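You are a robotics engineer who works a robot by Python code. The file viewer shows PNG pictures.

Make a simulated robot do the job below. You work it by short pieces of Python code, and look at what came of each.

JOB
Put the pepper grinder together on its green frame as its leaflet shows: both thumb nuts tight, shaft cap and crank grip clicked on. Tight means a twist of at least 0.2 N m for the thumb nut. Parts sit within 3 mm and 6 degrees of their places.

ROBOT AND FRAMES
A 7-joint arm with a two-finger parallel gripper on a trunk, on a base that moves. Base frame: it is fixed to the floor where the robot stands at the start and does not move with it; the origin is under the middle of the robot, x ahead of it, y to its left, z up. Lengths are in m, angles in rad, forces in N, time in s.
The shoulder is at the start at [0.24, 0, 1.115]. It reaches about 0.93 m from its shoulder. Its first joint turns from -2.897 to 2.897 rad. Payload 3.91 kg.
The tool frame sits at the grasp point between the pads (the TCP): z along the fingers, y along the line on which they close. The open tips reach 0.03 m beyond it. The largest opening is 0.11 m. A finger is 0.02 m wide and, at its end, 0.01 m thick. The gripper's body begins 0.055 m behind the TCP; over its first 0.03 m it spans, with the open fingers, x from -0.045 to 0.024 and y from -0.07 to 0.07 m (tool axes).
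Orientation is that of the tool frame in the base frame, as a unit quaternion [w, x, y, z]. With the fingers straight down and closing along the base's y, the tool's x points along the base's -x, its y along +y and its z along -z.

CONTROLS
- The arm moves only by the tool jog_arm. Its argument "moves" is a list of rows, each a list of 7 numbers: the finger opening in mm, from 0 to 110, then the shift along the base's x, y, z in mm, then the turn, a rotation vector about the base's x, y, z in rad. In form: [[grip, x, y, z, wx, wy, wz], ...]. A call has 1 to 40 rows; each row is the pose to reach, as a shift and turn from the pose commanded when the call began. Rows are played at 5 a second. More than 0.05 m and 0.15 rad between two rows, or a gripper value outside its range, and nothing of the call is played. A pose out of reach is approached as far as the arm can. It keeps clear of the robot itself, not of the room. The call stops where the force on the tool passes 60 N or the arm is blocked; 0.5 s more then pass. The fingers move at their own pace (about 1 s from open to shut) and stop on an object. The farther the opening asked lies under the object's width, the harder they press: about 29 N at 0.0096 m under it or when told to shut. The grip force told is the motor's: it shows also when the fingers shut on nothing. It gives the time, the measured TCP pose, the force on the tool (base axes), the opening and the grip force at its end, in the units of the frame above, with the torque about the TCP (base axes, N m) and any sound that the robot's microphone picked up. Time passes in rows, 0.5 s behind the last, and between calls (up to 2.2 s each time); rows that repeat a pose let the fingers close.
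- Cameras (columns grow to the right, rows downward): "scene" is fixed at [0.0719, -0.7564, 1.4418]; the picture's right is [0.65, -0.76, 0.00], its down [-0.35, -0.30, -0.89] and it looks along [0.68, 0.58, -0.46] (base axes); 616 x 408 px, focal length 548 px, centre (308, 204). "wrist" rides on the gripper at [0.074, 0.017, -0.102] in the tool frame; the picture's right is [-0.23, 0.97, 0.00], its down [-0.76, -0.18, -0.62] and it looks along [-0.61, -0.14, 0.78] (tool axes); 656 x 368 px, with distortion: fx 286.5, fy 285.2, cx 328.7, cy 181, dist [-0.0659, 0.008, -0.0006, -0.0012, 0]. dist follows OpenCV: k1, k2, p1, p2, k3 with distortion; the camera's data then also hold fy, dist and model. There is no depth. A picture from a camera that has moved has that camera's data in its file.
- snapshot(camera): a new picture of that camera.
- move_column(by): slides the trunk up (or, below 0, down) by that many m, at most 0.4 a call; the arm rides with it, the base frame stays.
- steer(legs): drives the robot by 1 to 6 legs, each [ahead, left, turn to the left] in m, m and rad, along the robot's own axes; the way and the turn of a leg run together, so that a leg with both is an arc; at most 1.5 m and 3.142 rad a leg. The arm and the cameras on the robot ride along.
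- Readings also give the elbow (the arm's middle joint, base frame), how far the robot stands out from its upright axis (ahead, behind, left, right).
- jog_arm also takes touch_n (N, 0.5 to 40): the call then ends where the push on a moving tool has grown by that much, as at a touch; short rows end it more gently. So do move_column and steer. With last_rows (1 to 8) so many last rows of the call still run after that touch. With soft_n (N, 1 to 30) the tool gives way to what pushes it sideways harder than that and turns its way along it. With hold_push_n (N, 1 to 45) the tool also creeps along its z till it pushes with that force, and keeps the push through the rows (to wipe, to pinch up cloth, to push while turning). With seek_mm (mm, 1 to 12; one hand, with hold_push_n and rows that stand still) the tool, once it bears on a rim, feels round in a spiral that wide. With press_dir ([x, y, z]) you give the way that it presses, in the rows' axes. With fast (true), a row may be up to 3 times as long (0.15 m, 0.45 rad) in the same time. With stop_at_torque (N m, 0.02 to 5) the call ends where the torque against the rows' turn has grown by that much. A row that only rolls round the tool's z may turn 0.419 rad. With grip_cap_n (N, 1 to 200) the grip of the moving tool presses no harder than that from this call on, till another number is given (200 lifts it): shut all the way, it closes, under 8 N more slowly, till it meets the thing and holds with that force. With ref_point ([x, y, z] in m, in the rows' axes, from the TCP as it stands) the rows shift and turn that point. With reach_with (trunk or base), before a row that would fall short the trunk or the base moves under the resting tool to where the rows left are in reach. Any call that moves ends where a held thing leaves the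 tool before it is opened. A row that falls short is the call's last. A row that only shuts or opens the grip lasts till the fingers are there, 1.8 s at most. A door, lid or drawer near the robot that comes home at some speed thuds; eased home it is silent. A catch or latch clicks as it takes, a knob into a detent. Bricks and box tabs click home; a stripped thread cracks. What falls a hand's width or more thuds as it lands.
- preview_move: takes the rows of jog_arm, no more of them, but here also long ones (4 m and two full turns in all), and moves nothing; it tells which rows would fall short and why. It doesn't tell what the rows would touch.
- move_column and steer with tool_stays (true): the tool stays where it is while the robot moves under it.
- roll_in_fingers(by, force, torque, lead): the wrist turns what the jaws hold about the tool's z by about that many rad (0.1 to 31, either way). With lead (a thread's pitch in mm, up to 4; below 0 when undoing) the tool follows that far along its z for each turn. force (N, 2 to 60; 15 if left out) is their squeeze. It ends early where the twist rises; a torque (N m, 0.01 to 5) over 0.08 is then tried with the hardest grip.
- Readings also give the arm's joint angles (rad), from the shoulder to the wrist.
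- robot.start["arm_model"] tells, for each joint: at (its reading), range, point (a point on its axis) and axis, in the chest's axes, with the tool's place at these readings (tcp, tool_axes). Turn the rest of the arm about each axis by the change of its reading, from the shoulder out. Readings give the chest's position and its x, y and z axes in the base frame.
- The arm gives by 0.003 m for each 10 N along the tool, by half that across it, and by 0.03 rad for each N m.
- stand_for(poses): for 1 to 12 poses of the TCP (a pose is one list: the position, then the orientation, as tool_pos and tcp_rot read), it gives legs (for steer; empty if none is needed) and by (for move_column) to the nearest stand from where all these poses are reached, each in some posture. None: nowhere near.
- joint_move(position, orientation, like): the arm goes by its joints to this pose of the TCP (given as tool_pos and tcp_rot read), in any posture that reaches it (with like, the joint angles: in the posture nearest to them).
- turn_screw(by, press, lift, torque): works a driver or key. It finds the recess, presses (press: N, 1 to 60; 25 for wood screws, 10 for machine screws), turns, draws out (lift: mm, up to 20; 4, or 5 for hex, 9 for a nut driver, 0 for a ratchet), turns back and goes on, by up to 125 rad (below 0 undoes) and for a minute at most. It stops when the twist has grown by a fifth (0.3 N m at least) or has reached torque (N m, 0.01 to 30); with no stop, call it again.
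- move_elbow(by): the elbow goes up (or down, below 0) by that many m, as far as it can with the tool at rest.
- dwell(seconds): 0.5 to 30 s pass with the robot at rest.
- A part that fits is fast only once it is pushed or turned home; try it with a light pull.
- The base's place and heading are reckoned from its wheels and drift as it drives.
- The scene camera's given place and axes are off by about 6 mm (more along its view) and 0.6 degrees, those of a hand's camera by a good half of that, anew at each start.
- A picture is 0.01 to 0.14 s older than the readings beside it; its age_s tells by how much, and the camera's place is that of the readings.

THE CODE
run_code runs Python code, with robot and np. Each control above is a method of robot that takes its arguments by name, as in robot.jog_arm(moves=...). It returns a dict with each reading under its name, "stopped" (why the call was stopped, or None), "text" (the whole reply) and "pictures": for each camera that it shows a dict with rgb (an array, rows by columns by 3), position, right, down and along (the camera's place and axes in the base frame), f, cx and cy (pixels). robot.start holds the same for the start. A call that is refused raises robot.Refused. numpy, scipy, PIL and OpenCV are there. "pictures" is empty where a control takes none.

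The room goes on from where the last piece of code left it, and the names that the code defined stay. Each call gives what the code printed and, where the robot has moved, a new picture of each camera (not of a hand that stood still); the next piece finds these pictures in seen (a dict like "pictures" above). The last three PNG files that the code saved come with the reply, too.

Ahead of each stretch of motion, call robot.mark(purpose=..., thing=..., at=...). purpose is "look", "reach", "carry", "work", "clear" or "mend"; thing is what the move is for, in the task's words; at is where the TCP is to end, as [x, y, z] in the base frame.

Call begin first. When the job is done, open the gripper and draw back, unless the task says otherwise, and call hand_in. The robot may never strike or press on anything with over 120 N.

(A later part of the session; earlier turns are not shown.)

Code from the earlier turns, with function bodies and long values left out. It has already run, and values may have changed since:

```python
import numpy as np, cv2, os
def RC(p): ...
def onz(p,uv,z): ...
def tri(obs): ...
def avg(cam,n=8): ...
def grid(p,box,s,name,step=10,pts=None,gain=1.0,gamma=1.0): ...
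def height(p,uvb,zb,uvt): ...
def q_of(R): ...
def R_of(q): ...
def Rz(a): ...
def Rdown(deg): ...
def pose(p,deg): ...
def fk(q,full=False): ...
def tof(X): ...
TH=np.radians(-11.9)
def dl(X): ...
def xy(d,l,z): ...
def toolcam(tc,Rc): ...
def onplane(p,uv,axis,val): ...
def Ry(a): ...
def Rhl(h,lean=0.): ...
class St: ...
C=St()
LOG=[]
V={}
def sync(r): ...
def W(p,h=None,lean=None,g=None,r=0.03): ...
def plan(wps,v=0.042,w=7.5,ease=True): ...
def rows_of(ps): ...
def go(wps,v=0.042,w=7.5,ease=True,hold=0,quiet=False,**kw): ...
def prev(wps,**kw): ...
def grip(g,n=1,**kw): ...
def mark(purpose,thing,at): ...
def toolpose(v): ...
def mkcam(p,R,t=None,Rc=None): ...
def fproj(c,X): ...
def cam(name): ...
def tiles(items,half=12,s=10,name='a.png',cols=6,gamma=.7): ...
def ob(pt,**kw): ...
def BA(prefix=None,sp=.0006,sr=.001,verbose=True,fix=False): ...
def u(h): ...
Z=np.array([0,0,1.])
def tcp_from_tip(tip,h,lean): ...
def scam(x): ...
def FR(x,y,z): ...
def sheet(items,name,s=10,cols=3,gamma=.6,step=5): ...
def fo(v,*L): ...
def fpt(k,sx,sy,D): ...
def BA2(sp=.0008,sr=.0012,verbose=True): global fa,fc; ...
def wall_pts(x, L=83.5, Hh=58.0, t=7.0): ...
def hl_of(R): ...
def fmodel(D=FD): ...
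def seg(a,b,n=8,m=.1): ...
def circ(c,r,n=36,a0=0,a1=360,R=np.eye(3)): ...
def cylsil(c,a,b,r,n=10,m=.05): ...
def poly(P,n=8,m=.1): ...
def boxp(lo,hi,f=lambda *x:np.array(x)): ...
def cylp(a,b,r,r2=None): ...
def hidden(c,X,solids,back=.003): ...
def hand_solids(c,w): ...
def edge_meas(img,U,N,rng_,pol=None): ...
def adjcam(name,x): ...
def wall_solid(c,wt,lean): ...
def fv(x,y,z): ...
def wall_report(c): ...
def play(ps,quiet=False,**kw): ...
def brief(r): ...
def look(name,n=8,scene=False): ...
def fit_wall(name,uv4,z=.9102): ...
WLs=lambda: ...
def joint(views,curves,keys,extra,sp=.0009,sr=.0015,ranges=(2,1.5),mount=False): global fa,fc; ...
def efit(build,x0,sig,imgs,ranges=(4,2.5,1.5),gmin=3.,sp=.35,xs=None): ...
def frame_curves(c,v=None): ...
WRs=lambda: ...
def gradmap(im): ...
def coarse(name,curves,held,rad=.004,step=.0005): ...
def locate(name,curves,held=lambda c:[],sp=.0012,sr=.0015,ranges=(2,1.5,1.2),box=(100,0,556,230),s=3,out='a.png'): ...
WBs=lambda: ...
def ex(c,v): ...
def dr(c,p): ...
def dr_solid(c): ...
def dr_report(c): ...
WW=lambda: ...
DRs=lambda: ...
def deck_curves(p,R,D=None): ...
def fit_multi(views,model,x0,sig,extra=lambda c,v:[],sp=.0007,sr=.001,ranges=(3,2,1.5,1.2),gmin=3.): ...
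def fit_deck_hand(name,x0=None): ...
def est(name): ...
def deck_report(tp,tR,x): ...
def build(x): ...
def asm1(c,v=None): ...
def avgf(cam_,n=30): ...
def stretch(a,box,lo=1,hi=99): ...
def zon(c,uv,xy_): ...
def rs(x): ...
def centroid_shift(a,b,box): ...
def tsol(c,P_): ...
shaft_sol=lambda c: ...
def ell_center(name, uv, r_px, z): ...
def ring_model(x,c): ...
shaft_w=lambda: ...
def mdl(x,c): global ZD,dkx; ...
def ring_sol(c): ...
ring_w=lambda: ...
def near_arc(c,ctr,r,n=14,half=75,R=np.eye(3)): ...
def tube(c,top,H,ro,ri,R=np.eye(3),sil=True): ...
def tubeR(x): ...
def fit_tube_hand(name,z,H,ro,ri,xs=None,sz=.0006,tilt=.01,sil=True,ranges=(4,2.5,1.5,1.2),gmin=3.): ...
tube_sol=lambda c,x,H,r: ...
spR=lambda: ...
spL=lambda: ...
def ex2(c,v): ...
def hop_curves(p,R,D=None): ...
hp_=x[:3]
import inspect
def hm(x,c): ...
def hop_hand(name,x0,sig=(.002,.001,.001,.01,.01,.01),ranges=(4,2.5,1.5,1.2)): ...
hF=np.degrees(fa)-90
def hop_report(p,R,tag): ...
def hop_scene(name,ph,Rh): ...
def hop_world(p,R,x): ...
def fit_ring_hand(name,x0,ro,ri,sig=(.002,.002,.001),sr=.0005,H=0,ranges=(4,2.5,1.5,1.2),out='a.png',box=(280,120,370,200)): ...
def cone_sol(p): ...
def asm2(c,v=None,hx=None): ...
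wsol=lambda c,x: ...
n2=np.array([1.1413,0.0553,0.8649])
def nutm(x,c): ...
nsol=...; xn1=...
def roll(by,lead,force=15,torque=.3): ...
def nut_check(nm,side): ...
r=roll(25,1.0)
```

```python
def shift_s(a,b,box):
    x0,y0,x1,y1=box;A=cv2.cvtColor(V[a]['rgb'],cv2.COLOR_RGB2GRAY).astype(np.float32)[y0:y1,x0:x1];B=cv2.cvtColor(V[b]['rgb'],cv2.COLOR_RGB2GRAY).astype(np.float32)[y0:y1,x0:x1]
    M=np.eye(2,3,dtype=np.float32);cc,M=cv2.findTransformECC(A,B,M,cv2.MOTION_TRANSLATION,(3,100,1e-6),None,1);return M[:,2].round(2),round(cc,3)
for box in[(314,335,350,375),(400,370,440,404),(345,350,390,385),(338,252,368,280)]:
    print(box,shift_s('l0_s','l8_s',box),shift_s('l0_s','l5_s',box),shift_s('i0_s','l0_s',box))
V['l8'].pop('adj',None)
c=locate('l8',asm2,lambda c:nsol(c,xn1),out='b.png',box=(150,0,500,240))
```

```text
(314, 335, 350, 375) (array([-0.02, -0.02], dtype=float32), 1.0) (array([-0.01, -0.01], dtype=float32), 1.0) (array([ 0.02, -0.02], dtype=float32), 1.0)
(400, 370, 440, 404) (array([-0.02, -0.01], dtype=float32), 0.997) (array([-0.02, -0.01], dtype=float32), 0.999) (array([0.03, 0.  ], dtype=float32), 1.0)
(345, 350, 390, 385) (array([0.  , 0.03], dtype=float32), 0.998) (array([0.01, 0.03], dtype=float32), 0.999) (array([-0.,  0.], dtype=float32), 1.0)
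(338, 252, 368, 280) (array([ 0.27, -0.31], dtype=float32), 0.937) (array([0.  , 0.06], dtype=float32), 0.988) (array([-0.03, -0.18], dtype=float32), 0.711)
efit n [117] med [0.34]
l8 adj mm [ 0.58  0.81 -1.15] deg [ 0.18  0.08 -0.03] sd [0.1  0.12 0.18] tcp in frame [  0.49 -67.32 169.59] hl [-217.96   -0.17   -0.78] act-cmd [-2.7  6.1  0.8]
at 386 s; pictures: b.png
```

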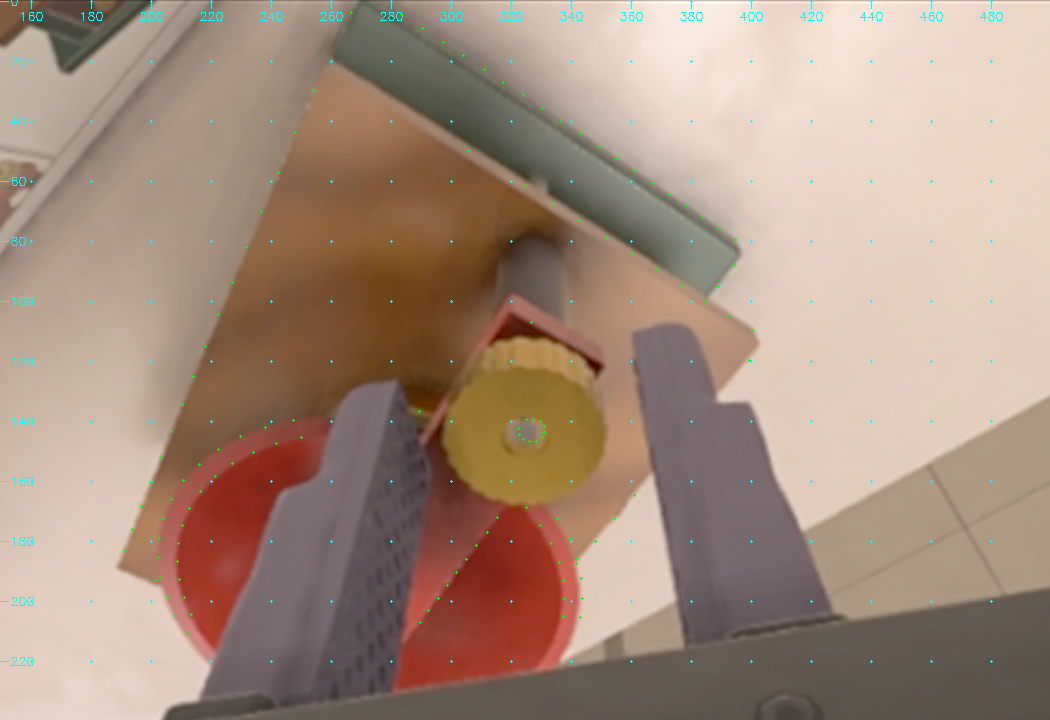

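```python
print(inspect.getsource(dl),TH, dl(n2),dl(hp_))
k=[k for k in C.last if 'stand' in k or 'robot' in k];print(k)
for p,R,r in LOG:
    if 'stands out' not in r: continue
    bx,by,bh=r['robot x, y, heading'];tp=np.array(r['tool_pos']);a=(tp[0]-bx)*np.cos(bh)+(tp[1]-by)*np.sin(bh)
    if a>.7 and bx>.2: print(r['time'],tp.round(3),np.round(hl_of(R_of(r['tcp_rot']))[:2],1),'d',round(dl(tp)[0],3),'a',round(a,3),'out',round(r['stands out'][0]-a,3),r['width'])
```

```text
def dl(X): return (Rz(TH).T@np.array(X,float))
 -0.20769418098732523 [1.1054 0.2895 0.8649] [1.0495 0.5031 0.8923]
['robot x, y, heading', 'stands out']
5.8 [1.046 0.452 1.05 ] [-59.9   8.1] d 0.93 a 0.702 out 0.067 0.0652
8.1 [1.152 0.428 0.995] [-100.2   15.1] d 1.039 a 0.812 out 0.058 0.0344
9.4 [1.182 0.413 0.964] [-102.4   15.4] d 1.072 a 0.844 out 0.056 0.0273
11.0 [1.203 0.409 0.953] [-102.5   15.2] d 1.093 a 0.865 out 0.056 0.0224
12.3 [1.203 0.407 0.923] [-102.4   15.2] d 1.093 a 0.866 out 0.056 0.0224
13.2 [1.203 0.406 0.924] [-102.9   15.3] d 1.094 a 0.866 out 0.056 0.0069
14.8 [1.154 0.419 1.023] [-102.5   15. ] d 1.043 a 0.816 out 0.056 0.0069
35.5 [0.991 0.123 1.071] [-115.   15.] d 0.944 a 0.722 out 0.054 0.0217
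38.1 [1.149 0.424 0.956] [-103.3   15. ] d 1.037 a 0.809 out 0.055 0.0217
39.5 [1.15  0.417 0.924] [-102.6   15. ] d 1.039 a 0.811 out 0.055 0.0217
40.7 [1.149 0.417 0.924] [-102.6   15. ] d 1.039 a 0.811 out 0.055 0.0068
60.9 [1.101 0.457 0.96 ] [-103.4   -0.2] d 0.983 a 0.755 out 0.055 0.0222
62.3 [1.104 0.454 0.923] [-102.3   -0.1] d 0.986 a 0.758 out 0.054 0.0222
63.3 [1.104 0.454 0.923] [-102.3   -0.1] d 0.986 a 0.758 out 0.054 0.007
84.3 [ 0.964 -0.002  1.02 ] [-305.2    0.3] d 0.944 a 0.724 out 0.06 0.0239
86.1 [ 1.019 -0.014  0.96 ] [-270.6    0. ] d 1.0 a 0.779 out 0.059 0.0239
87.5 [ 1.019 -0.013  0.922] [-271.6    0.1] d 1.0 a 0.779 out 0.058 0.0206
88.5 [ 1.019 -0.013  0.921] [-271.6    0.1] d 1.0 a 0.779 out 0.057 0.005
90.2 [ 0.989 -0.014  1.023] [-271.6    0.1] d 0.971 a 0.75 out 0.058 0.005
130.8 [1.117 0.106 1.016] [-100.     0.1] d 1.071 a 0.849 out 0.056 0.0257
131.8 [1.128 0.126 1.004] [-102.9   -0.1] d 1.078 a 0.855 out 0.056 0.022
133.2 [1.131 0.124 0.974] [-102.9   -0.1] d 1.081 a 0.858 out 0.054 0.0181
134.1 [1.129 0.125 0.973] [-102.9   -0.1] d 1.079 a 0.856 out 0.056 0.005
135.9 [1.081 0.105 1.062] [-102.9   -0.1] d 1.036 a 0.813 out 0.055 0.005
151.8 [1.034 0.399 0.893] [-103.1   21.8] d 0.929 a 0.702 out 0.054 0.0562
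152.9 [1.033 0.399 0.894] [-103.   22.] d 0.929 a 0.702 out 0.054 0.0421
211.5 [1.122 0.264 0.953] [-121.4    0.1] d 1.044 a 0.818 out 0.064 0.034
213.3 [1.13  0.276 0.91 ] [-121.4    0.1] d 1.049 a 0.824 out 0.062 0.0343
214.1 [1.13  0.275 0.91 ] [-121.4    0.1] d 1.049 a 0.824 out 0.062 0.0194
at 386 s; pictures: none, as the robot has not moved
```

```python
for nm in V:
    if nm.endswith('_s') or nm[0] in 'w': continue
    c=cam(nm);U=fproj(c,n2[None])[0];dist=np.linalg.norm(c['position']-n2)
    if (n2-c['position'])@c['along']>.5*dist and 0<U[0]<656 and 0<U[1]<200 and dist<.45: print(nm,U.round(0),round(dist,3),dl(c['position']).round(3))
def wallpts(c): 
    return np.vstack([fproj(c,np.array([xy(d,l,z) for l in np.linspace(.2,.62,40)])) for d,z in[(1.16,.845),(1.16,.90)]])
a=grid(V['i0'],(400,0,620,220),4,'a.png',step=20,gamma=.7,pts=wallpts(cam('i0')))
a=grid(V['f1'],(0,0,656,368),2,'b.png',step=0,gamma=.7,pts=wallpts(cam('f1')))
a=grid(V['g0'],(0,0,656,368),2,'c.png',step=0,gamma=.7,pts=wallpts(cam('g0')))
```

```text
c0 [493.  68.] 0.357 [0.971 0.363 1.187]
d1 [212. 193.] 0.28 [0.995 0.123 1.061]
d3 [208. 162.] 0.342 [0.964 0.117 1.124]
e2 [628.   8.] 0.331 [0.888 0.365 1.103]
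f0 [372. 107.] 0.279 [1.087 0.407 1.117]
f1 [371. 134.] 0.278 [1.098 0.43  1.105]
f2 [373. 150.] 0.25 [1.1   0.427 1.074]
f3 [375. 151.] 0.25 [1.099 0.427 1.073]
f4 [402.  71.] 0.321 [1.056 0.396 1.163]
h0 [542. 189.] 0.378 [0.93  0.533 1.094]
at 386 s; pictures: a.png, b.png, c.png
```

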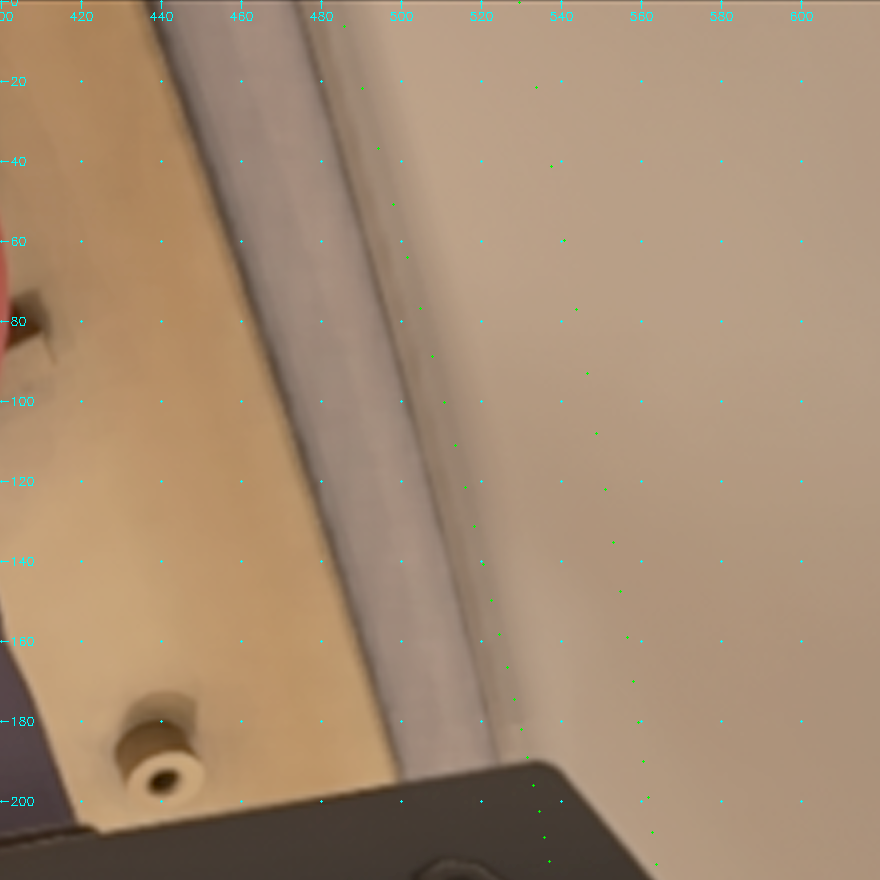

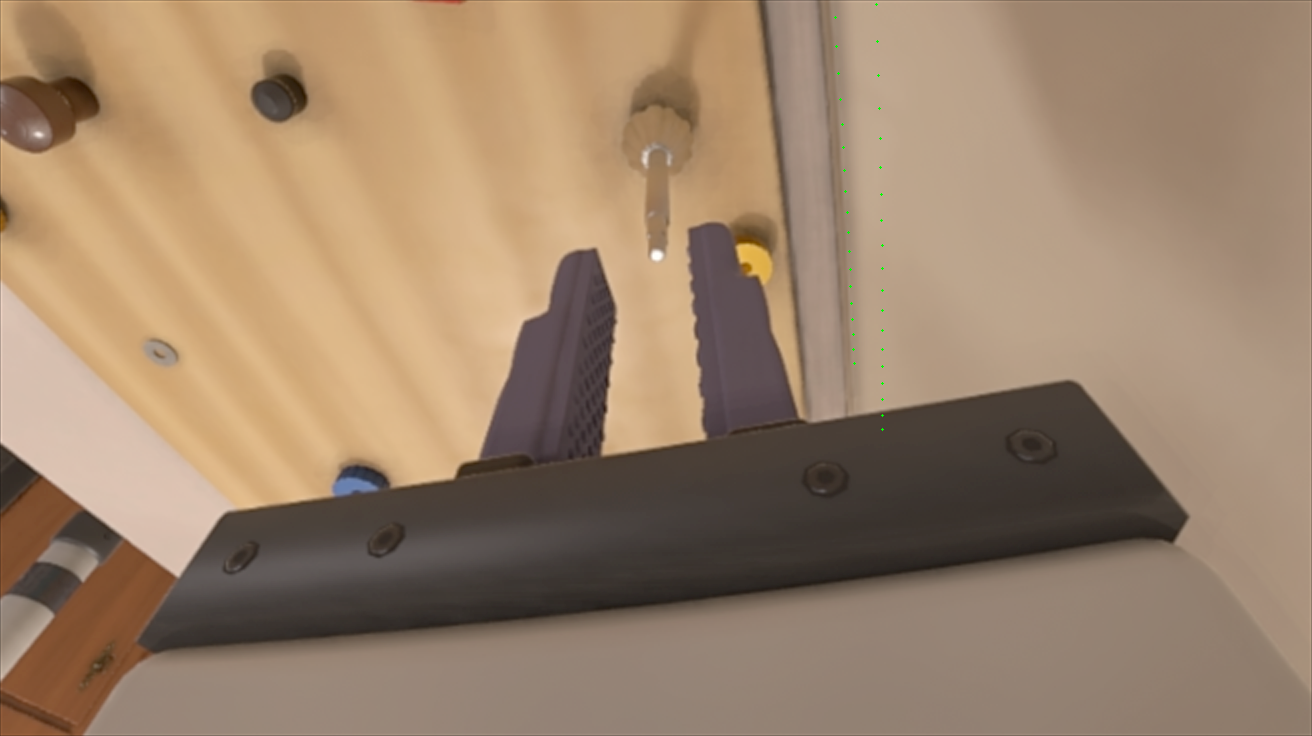

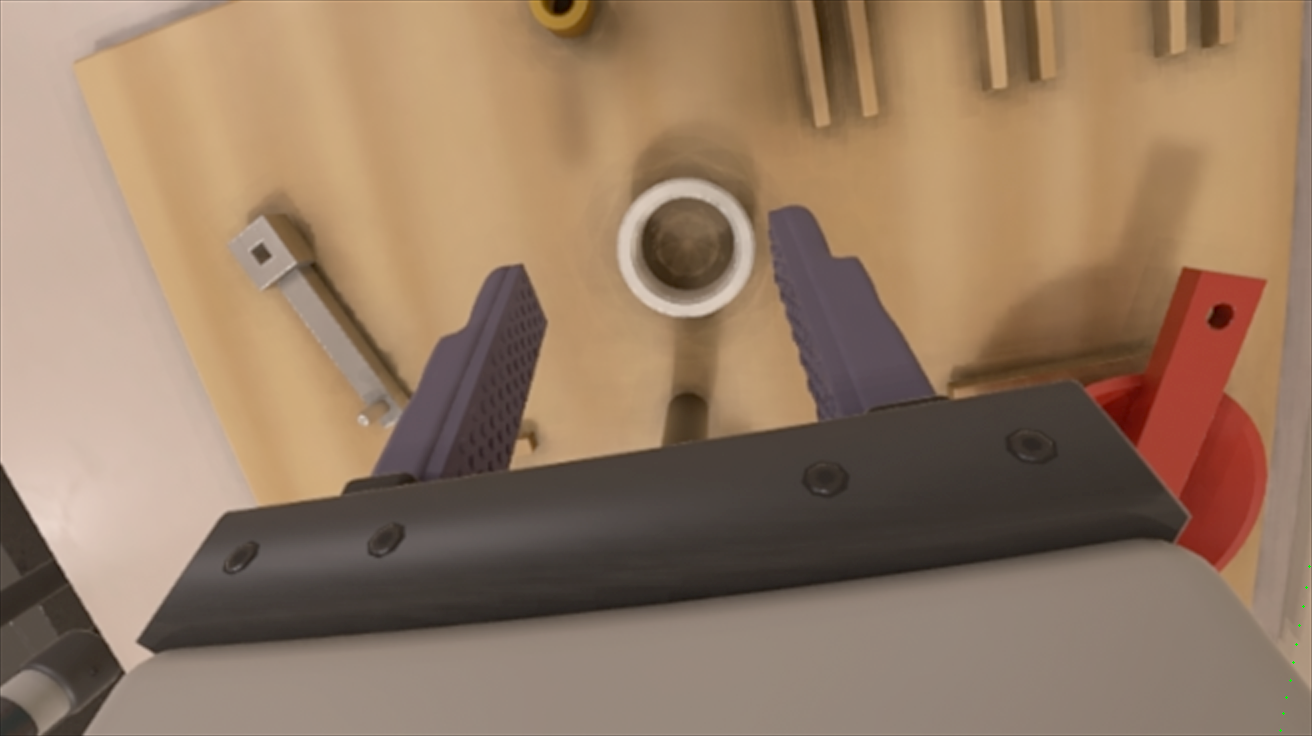

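```python
mark('clear','thumb nut',FR(0,-68,245))
p0=C.p.copy();hT=np.degrees(TH)
Hv=xy(1.085,.2895,.919)-np.array([-.002,.004,0])
wps=[W(p0+.085*Z,g=38,r=.025),W([.76,-.14,1.09],-125,r=.12),W([.98,.04,1.0],-45,r=.08),W(Hv+.02*Z-.01*u(hT),hT,0,r=.02),W(Hv,hT,0)]
prev(wps)
mark('reach','thumb nut',[n2[0],n2[1],.885])
r=go(wps,w=8.2)
def standout(r):
    bx,by,bh=r['robot x, y, heading'];tp=np.array(r['tool_pos']);a=(tp[0]-bx)*np.cos(bh)+(tp[1]-by)*np.sin(bh);print('d',dl(tp).round(4),'out',round(r['stands out'][0]-a,4),'elbow',r['elbow'])
standout(r)
look('m0',scene=True)
c=cam('m0');X0=c['tR'].T@(np.r_[n2[:2],.8635]-c['tp']);print(X0)
_=grid(V['m0_s'],(400,260,470,320),12,'b.png',step=20,gamma=.7)
```

```text
32 rows: every row is in reach
time: 392.3 | tool_pos: [1.1195, 0.0589, 0.9195] | contact_force: [-0.4, -0.1, 0.0] | torque: [0.03, 0.0, -0.02] | width: 0.0386 | gripper_force: 0.0 | joint angles: [-0.749, 1.62, 1.63, 1.251, -1.634, -1.532, -0.51]
  cmd [1.1234 0.0555 0.919 ] h -11.9 meas-cmd mm [-3.9  3.4  0.5] rot deg [ 0.13  0.1  -0.39] chest z 1.1238
d [1.0833 0.2885 0.9195] out 0.0478 elbow [0.8289, 0.2697, 1.138]
[-0.0213 -0.0013  0.0568]
at 392 s; pictures: scene, wrist, b.png
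```

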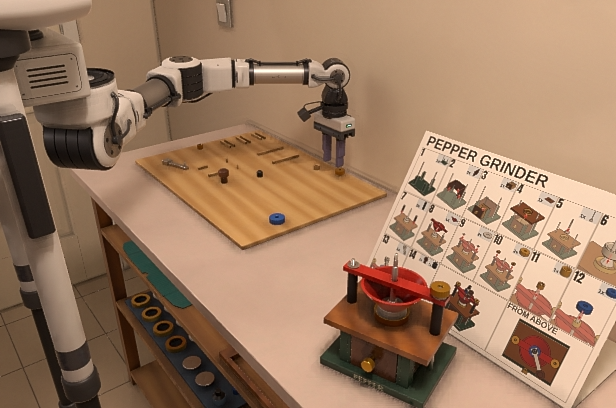

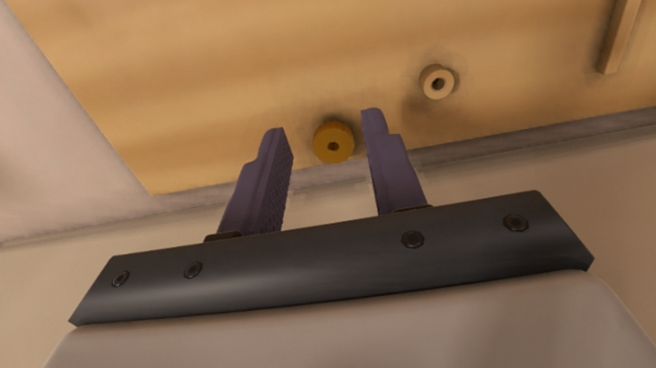

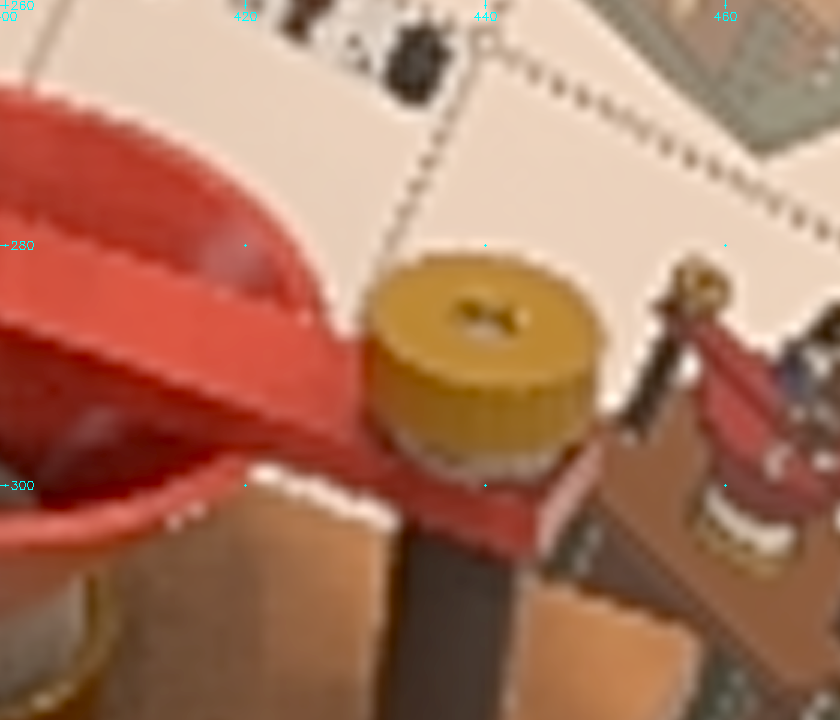

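```python
x,sd,oo=fit_multi(['m0','f1','f0','d1','d3'],lambda x,c:tube(c,x[:3],x[3],.0134,.0036),[1.1413,.0553,.864,.0098],[.002,.002,.002,.001],ranges=(4,3,2,1.5,1.2));print(x.round(4),(sd*1e3).round(2),dl(x[:3]))
c=cam('m0');Xn=c['tR'].T@(x[:3]-c['tp']);print(Xn,c['tp']);n2f=x[:3].copy()
_=grid(V['m0'],(290,110,380,200),10,'a.png',step=10,gamma=.7,pts=oo[0])
c=cam('m0_s')
P=np.vstack([circ(FR(0,-68,149.7),.0134,30)[0],near_arc(c,FR(0,-68,140.2),.0134)[0],near_arc(c,FR(0,-68,135),.0094)[0]])
_=grid(c,(420,272,460,312),22,'b.png',step=10,gamma=.7,pts=fproj(c,P))
for uv in [(150,212),(600,118),(20,240)]: print(dl(onz(cam('m0'),uv,.845)))
_=grid(V['m0'],(0,90,656,260),2,'c.png',step=20,gamma=.8)
```

```text
efit n [100, 18, 66, 97, 102] med [0.18, 0.07, 0.11, 0.17, 0.19]
m0 [-1.04 -0.42 -0.34] [-0.  0. -0.]
f1 [-0.01  0.74 -0.38] [ 0.01 -0.    0.  ]
f0 [1.02 0.45 0.18] [ 0.01 -0.02  0.01]
d1 [-0.53 -0.15  0.28] [ 0. -0.  0.]
d3 [ 0.44 -0.61  0.25] [-0.01 -0.02 -0.01]
[1.1423 0.0552 0.8641 0.0092] [0.35 0.35 0.47 0.19] [1.1063 0.2895 0.8641]
[-0.0232 -0.0006  0.0559] [1.1198 0.0605 0.92  ]
[1.1467 0.1152 0.845 ]
[1.1366 0.4778 0.845 ]
[ 1.1522 -0.0505  0.845 ]
at 392 s; pictures: a.png, b.png, c.png
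```

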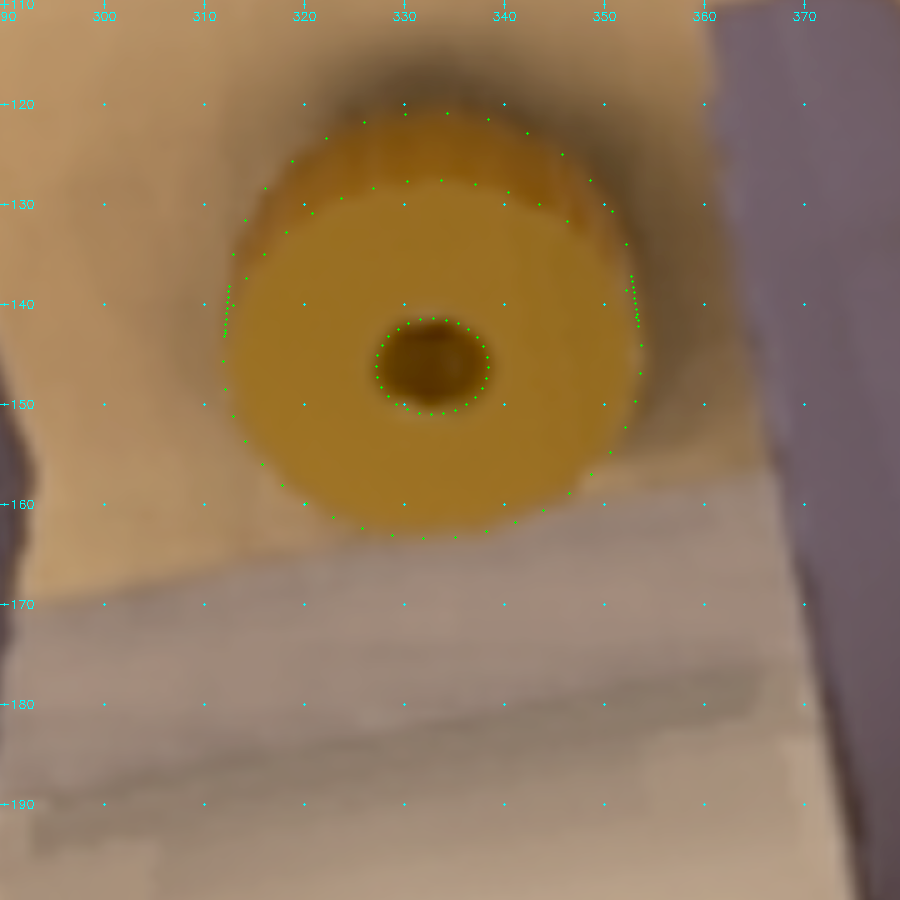

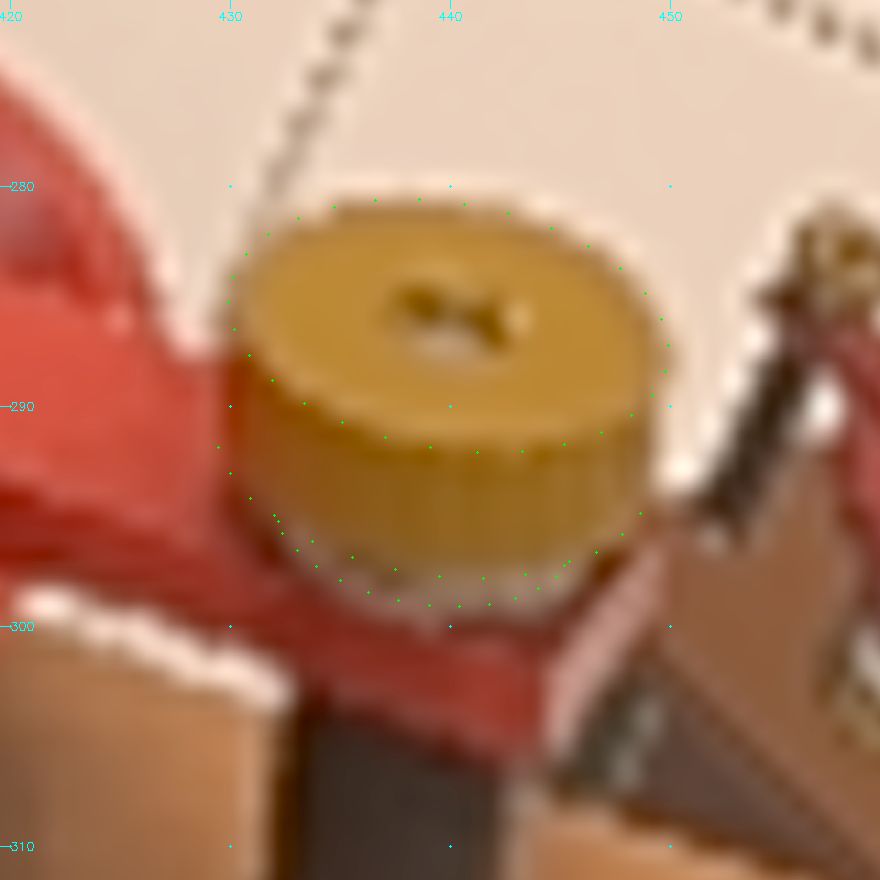

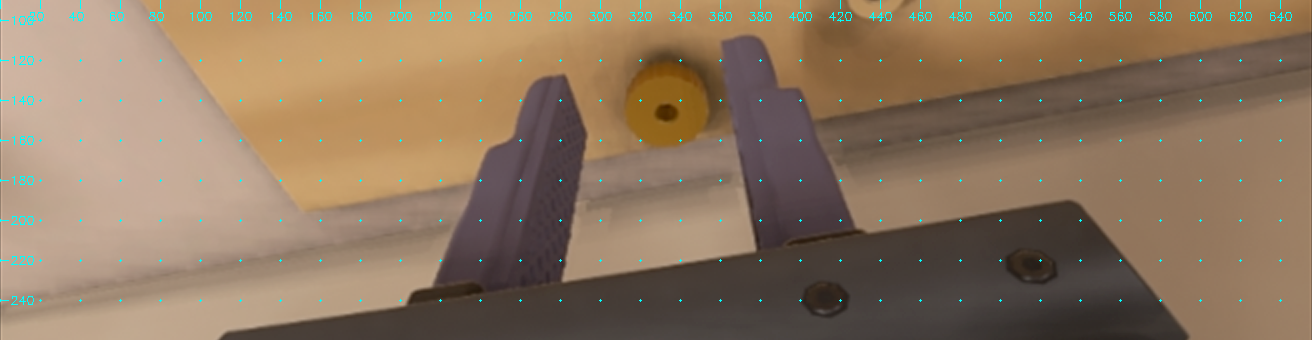

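```python
Rg=Rhl(hT,-2.5);assert Rg[:,2]@u(hT)>0
G=n2f-.0047*Z-Rg[:,2]*.0257;Gc=C.p+(G-cam('m0')['tp']);print(G,Gc,dl(G))
r=go([W(Gc+.018*Z-.001*u(hT),hT,-2.5,37,r=.012),W(Gc)],v=.012,touch_n=6);standout(r)
look('m1')
x,b,o=fit_tube_hand('m1',.021,.0095,.0134,.0036,sz=.001,tilt=.05)
_=grid(V['m1'],(280,100,370,180),10,'a.png',step=10,gamma=.8,pts=o)
```

```text
[1.1412 0.0554 0.8851] [1.1447 0.0505 0.8841] [1.1052 0.2895 0.8851]
time: 394.6 | tool_pos: [1.1413, 0.0538, 0.8862] | contact_force: [0.6, -0.2, 0.3] | torque: [0.0, -0.04, 0.02] | width: 0.0366 | gripper_force: 0.1 | joint angles: [-0.705, 1.559, 1.658, 1.169, -1.569, -1.449, -0.483]
  cmd [1.1447 0.0505 0.8841] h -11.9 meas-cmd mm [-3.4  3.3  2.1] rot deg [0.15 0.07 0.2 ] chest z 1.1281
d [1.1057 0.288  0.8862] out 0.0424 elbow [0.8322, 0.2565, 1.1198]
efit n [92] med [0.17]
m1 top [ 0.93 -0.39 21.25] bottom [ 1.36 -0.36 30.74] tilt [-0.16  2.56] sd [0.14 0.05 0.25]
at 395 s; pictures: scene, wrist, a.png
```

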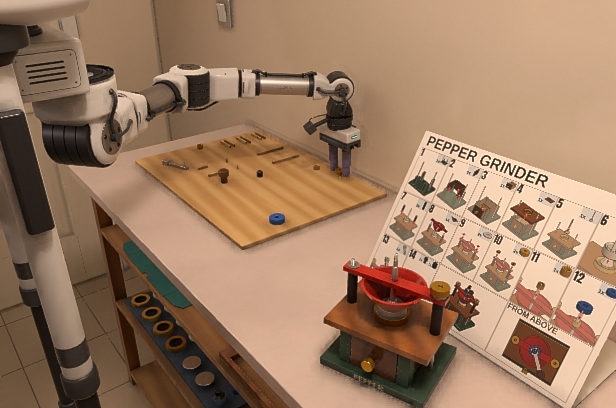

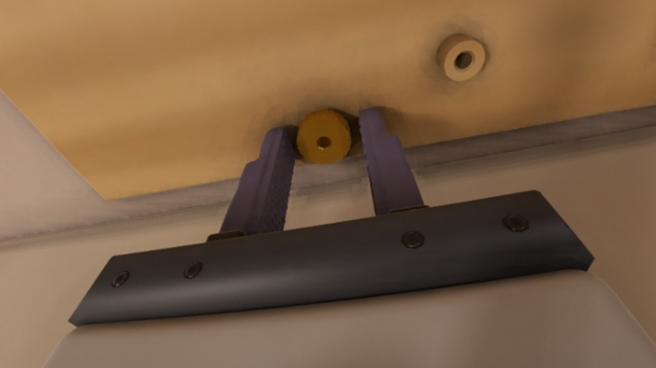

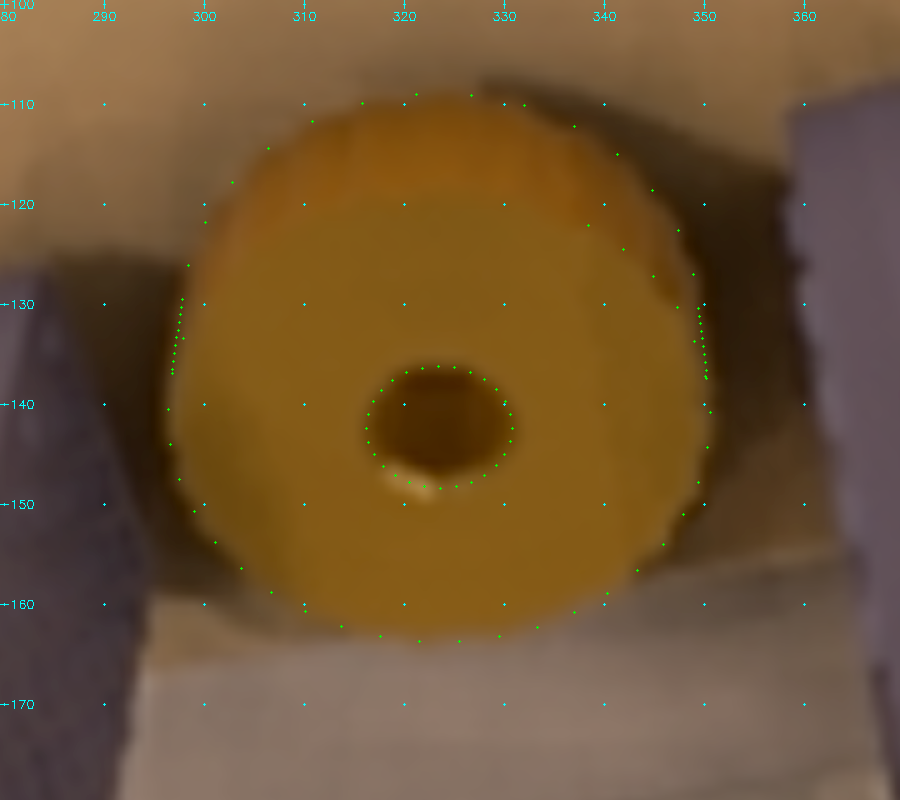

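```python
pc=C.p+cam('m1')['tR']@np.array([.001,-.0003,0])
r=play([(pc,C.R,36,C.h,C.lean),(pc,C.R,0,C.h,C.lean),(pc,C.R,0,C.h,C.lean)])
look('m2')
xn2,b,o=fit_tube_hand('m2',.0213,.0095,.0134,.0036,xs=np.r_[0,0,x[2:]],sz=.0006,tilt=.05)
OFF=np.array([-.003,.0045,.0016])
if .022<r['width']<.029:
    mark('carry','thumb nut',FR(0,68,176))
    p0=C.p.copy();Rt=Rhl(hF,-2.5)
    Tg=FR(0,68,166.5)-Rt@xn2[:3]-OFF
    r=go([W(p0+.05*Z-.02*u(hT),r=.03),W([.95,-.02,1.03],-35,r=.1),W([.76,-.2,1.08],-70,r=.1),W(Tg+.04*Z,hF,r=.03),W(Tg,hF)])
    look('m3',scene=True)
    xn2,b,o=fit_tube_hand('m3',.0213,.0095,.0134,.0036,xs=xn2,sz=.0006,tilt=.05)
    _=grid(V['m3'],(280,100,370,180),10,'a.png',step=10,gamma=.8,pts=o)
    c=locate('m3',asm2,lambda c:nsol(c,xn2),out='b.png',box=(150,0,500,220))
    print('nut top',tof(c['tp']+c['tR']@xn2[:3]),'bottom',tof(c['tp']+c['tR']@b))
    _=grid(V['m3_s'],(315,220,395,300),10,'c.png',step=20,gamma=.7)
```

```text
time: 395.9 | tool_pos: [1.1397, 0.0538, 0.8852] | contact_force: [-0.2, 0.1, -0.2] | mean force: [-0.12, 0.21, 0.26] | torque: [-0.03, 0.0, 0.0] | width: 0.0254 | gripper_force: 28.7 | joint angles: [-0.709, 1.559, 1.658, 1.178, -1.567, -1.449, -0.489]
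  cmd [1.1437 0.0504 0.884 ] h -11.9 meas-cmd mm [-4.   3.4  1.2] rot deg [ 0.14 -0.05  0.07] chest z 1.1281
efit n [70] med [0.24]
m2 top [-0.95  0.04 21.52] bottom [-0.58  0.11 31.01] tilt [-0.39  2.22] sd [0.2  0.08 0.35]
time: 400.2 | tool_pos: [0.6361, -0.3557, 1.042] | contact_force: [-0.2, 0.0, -1.1] | torque: [-0.02, 0.02, -0.02] | width: 0.0254 | gripper_force: 29.2 | joint angles: [0.124, 1.871, 1.494, 1.808, -1.848, -1.539, -0.716]
  cmd [ 0.6388 -0.3581  1.0395] h -82.88 meas-cmd mm [-2.7  2.4  2.5] rot deg [-0.17 -0.11 -0.31] chest z 1.128
efit n [74] med [0.21]
m3 top [-1.03 -0.01 21.36] bottom [-0.74 -0.03 30.85] tilt [0.12 1.75] sd [0.19 0.07 0.34]
efit n [85] med [0.11]
m3 adj mm [ 1.22 -2.26  0.17] deg [0.04 0.03 0.04] sd [0.12 0.14 0.24] tcp in frame [  0.2   66.56 188.33] hl [-83.13  -2.54   0.06] act-cmd [-2.3  1.2  2. ]
nut top [  0.2026  64.584  167.0404] bottom [  0.1919  64.4535 157.5413]
at 400 s; pictures: scene, wrist, a.png, b.png, c.png
```

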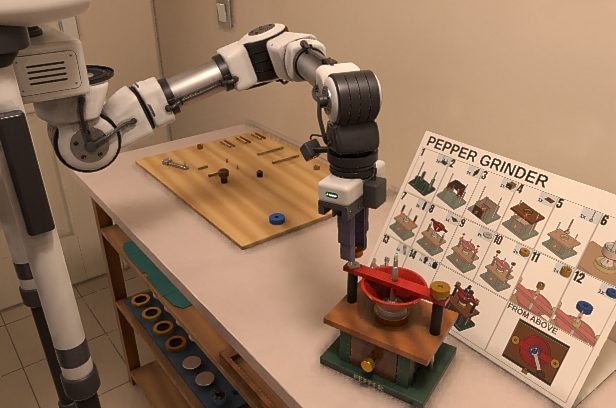

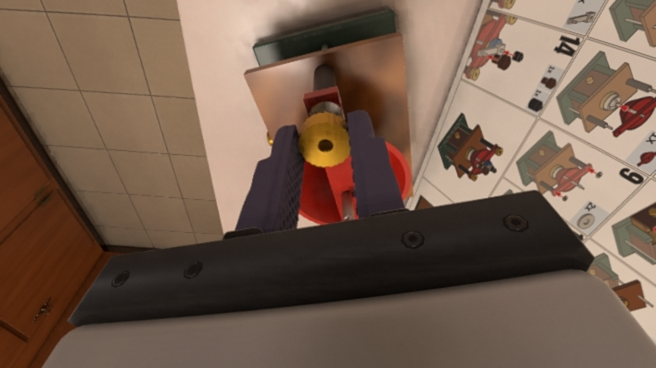

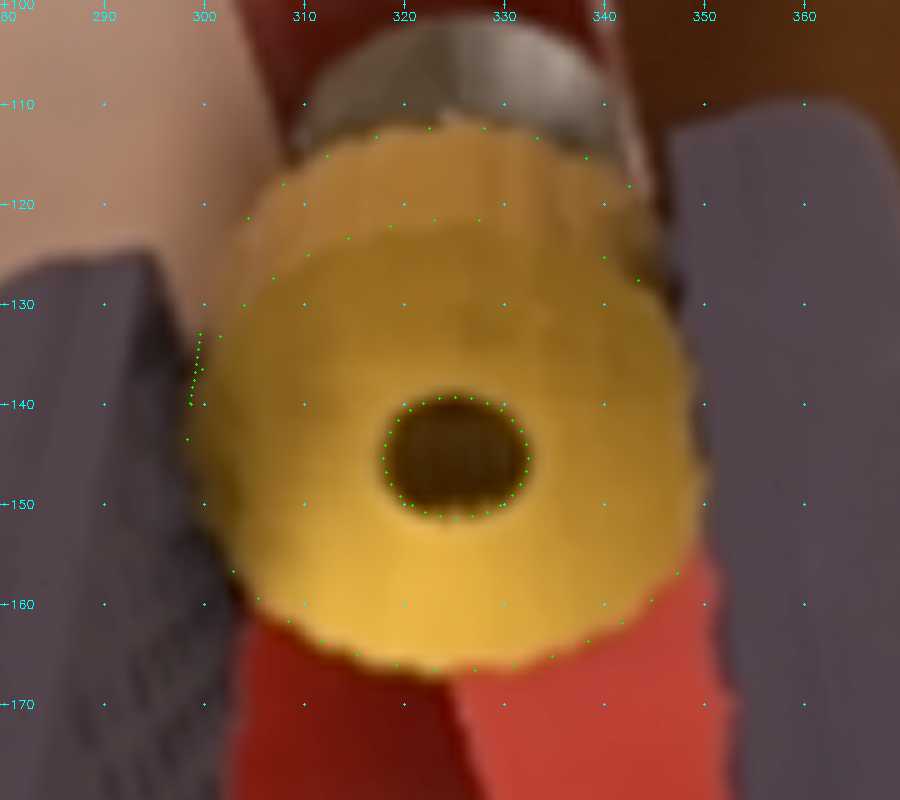

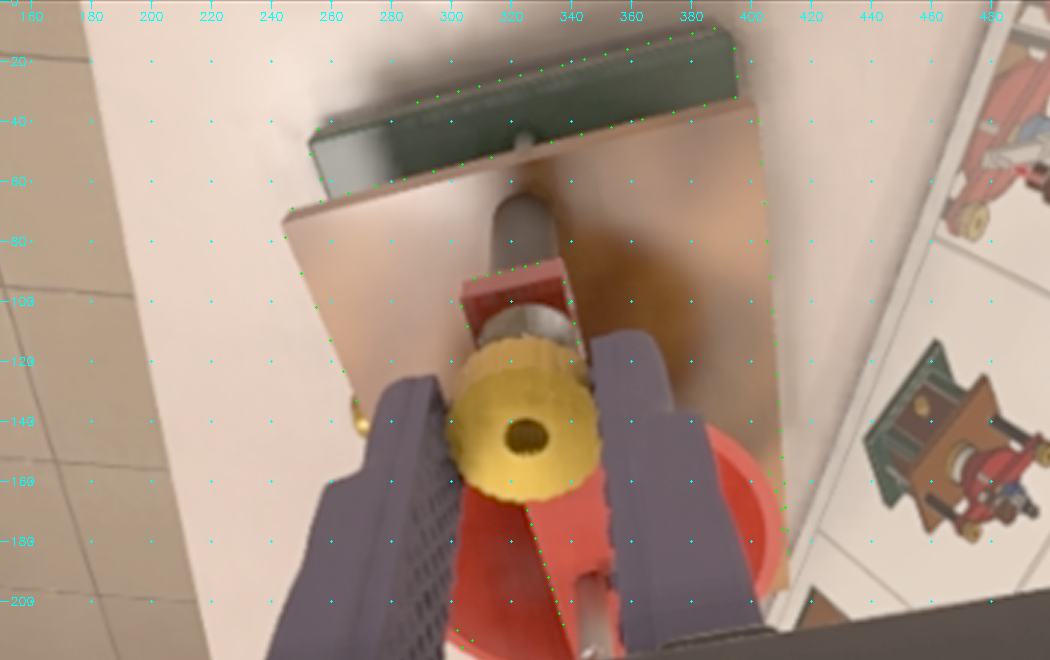

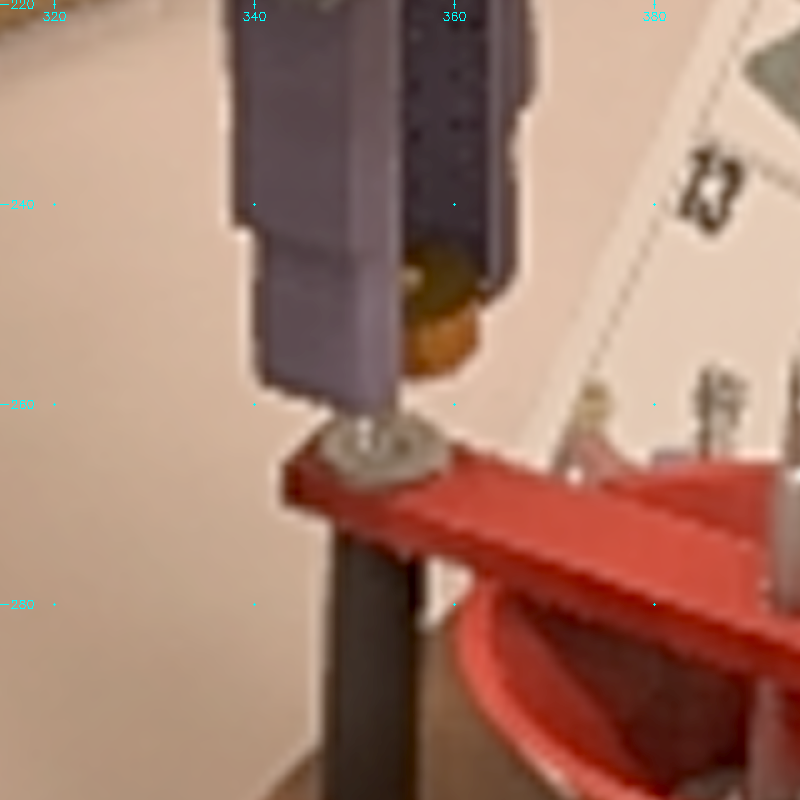

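```python
def locate2(name,curves,held,xs,ranges=(1.5,1.2,1.0),sp=.0012,sr=.0015,box=(200,0,450,200),s=4,out='b.png'):
    def build(x):
        c=adjcam(name,x);cur,sol=curves(c);return [(c,cur,sol+hand_solids(c,V[name]['width'])+held(c))]
    x,sd,o=efit(build,np.zeros(6),[sp]*3+[sr]*3,[V[name]['rgb']],ranges,xs=np.r_[xs,0,0,0]);V[name]['adj']=x
    c=cam(name);print(name,'adj mm',(x[:3]*1e3).round(2),'deg',np.degrees(x[3:]).round(2),'tcp in frame',tof(c['tp']).round(2),'act-cmd',((c['tp']-V[name]['cp'])*1e3).round(1))
    if out:grid(V[name],box,s,out,step=20,gamma=.6,pts=o[0])
    return c
print(tof(toolpose(V['m3'])[0]),tof(V['m3']['mp']))
for dy in (0,1.,2.):
    c=locate2('m3',asm2,lambda c:nsol(c,xn2),np.array([1,dy,-.5])*1e-3)
    print('nut top',tof(c['tp']+c['tR']@xn2[:3]),'bottom',tof(c['tp']+c['tR']@b))
```

```text
[ -0.7321  68.9492 188.1647] [ -0.0274  67.7653 188.8272]
efit n [84] med [0.16]
m3 adj mm [ 0.7   0.93 -0.22] deg [-0.19 -0.01  0.07] tcp in frame [  0.08  69.79 187.94] act-cmd [-2.9  4.4  1.6]
nut top [  0.0945  67.7264 166.659 ] bottom [  0.0867  67.5568 157.1606]
efit n [84] med [0.16]
m3 adj mm [ 0.7   0.93 -0.22] deg [-0.19 -0.01  0.07] tcp in frame [  0.08  69.79 187.94] act-cmd [-2.9  4.4  1.6]
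nut top [  0.0945  67.7264 166.6591] bottom [  0.0867  67.5568 157.1606]
efit n [85] med [0.17]
m3 adj mm [ 0.71  0.93 -0.23] deg [-0.19 -0.01  0.07] tcp in frame [  0.08  69.79 187.94] act-cmd [-2.9  4.4  1.6]
nut top [  0.0951  67.7268 166.6572] bottom [  0.0873  67.5569 157.1587]
at 400 s; pictures: b.png
```

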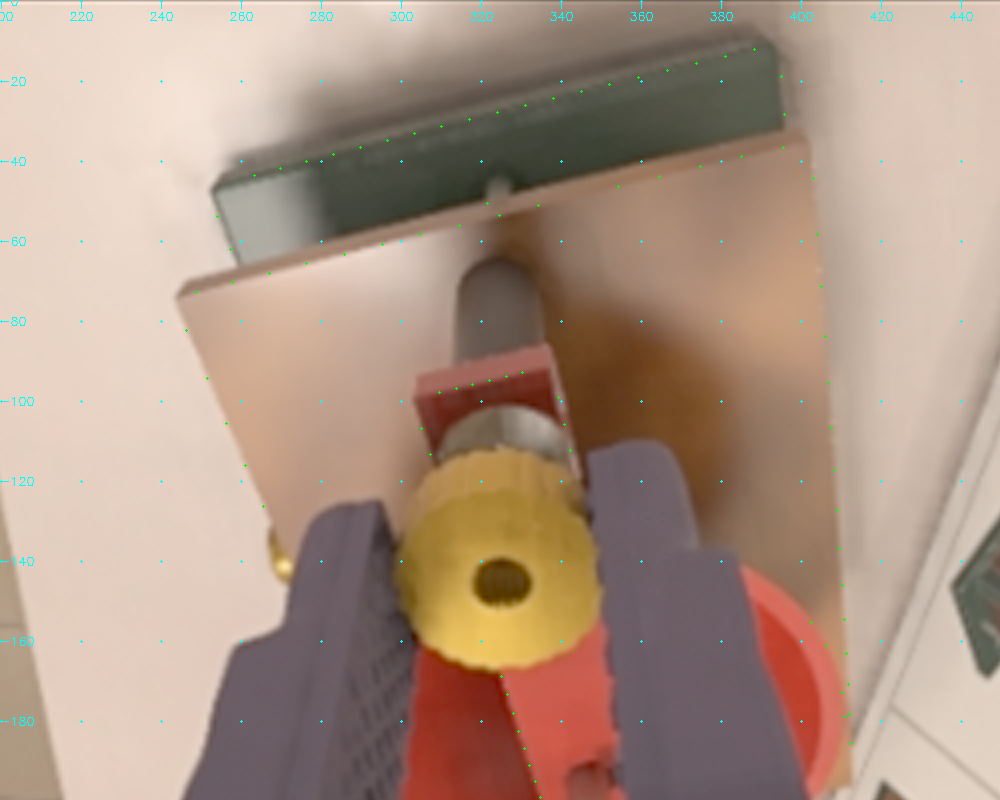

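```python
p2=C.p+fv(.1,.5,0)
r=go([W(p2-.002*Z,r=0),W(p2-.017*Z)],v=.003,ease=False,touch_n=4)
look('m4',scene=True)
c=locate2('m4',asm2,lambda c:nsol(c,xn2),(est('m4')[0]-toolpose(V['m4'])[0]))
x,b,o=fit_tube_hand('m4',.0213,.0095,.0134,.0036,xs=xn2,sz=.0006,tilt=.05)
print('nut top',tof(c['tp']+c['tR']@x[:3]))
_=grid(V['m4'],(280,100,370,180),10,'a.png',step=10,gamma=.6)
```

```text
time: 402.1 | tool_pos: [0.6358, -0.3544, 1.0303] | contact_force: [-0.3, -0.1, 0.3] | torque: [-0.02, 0.0, 0.06] | width: 0.0254 | gripper_force: 29.1 | joint angles: [0.12, 1.85, 1.508, 1.824, -1.826, -1.525, -0.726] | stopped in row 6: the force on the tool changed by as much as was asked; the commanded pose now lies on the row's line, as far along as the tool got
  cmd [ 0.6389 -0.3576  1.0278] h -82.88 meas-cmd mm [-3.1  3.2  2.5] rot deg [-0.17 -0.1  -0.15] chest z 1.1279
efit n [76] med [0.17]
m4 adj mm [ 0.14  0.71 -1.58] deg [-0.21  0.03  0.07] tcp in frame [  0.2   71.2  175.31] act-cmd [-3.   5.3  0.7]
efit n [73] med [0.22]
m4 top [-1.16  0.06 21.22] bottom [-0.74  0.08 30.71] tilt [-0.08  2.54] sd [0.19 0.07 0.35]
nut top [  0.3081  68.9875 154.171 ]
at 405 s; pictures: scene, wrist, b.png, a.png
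```

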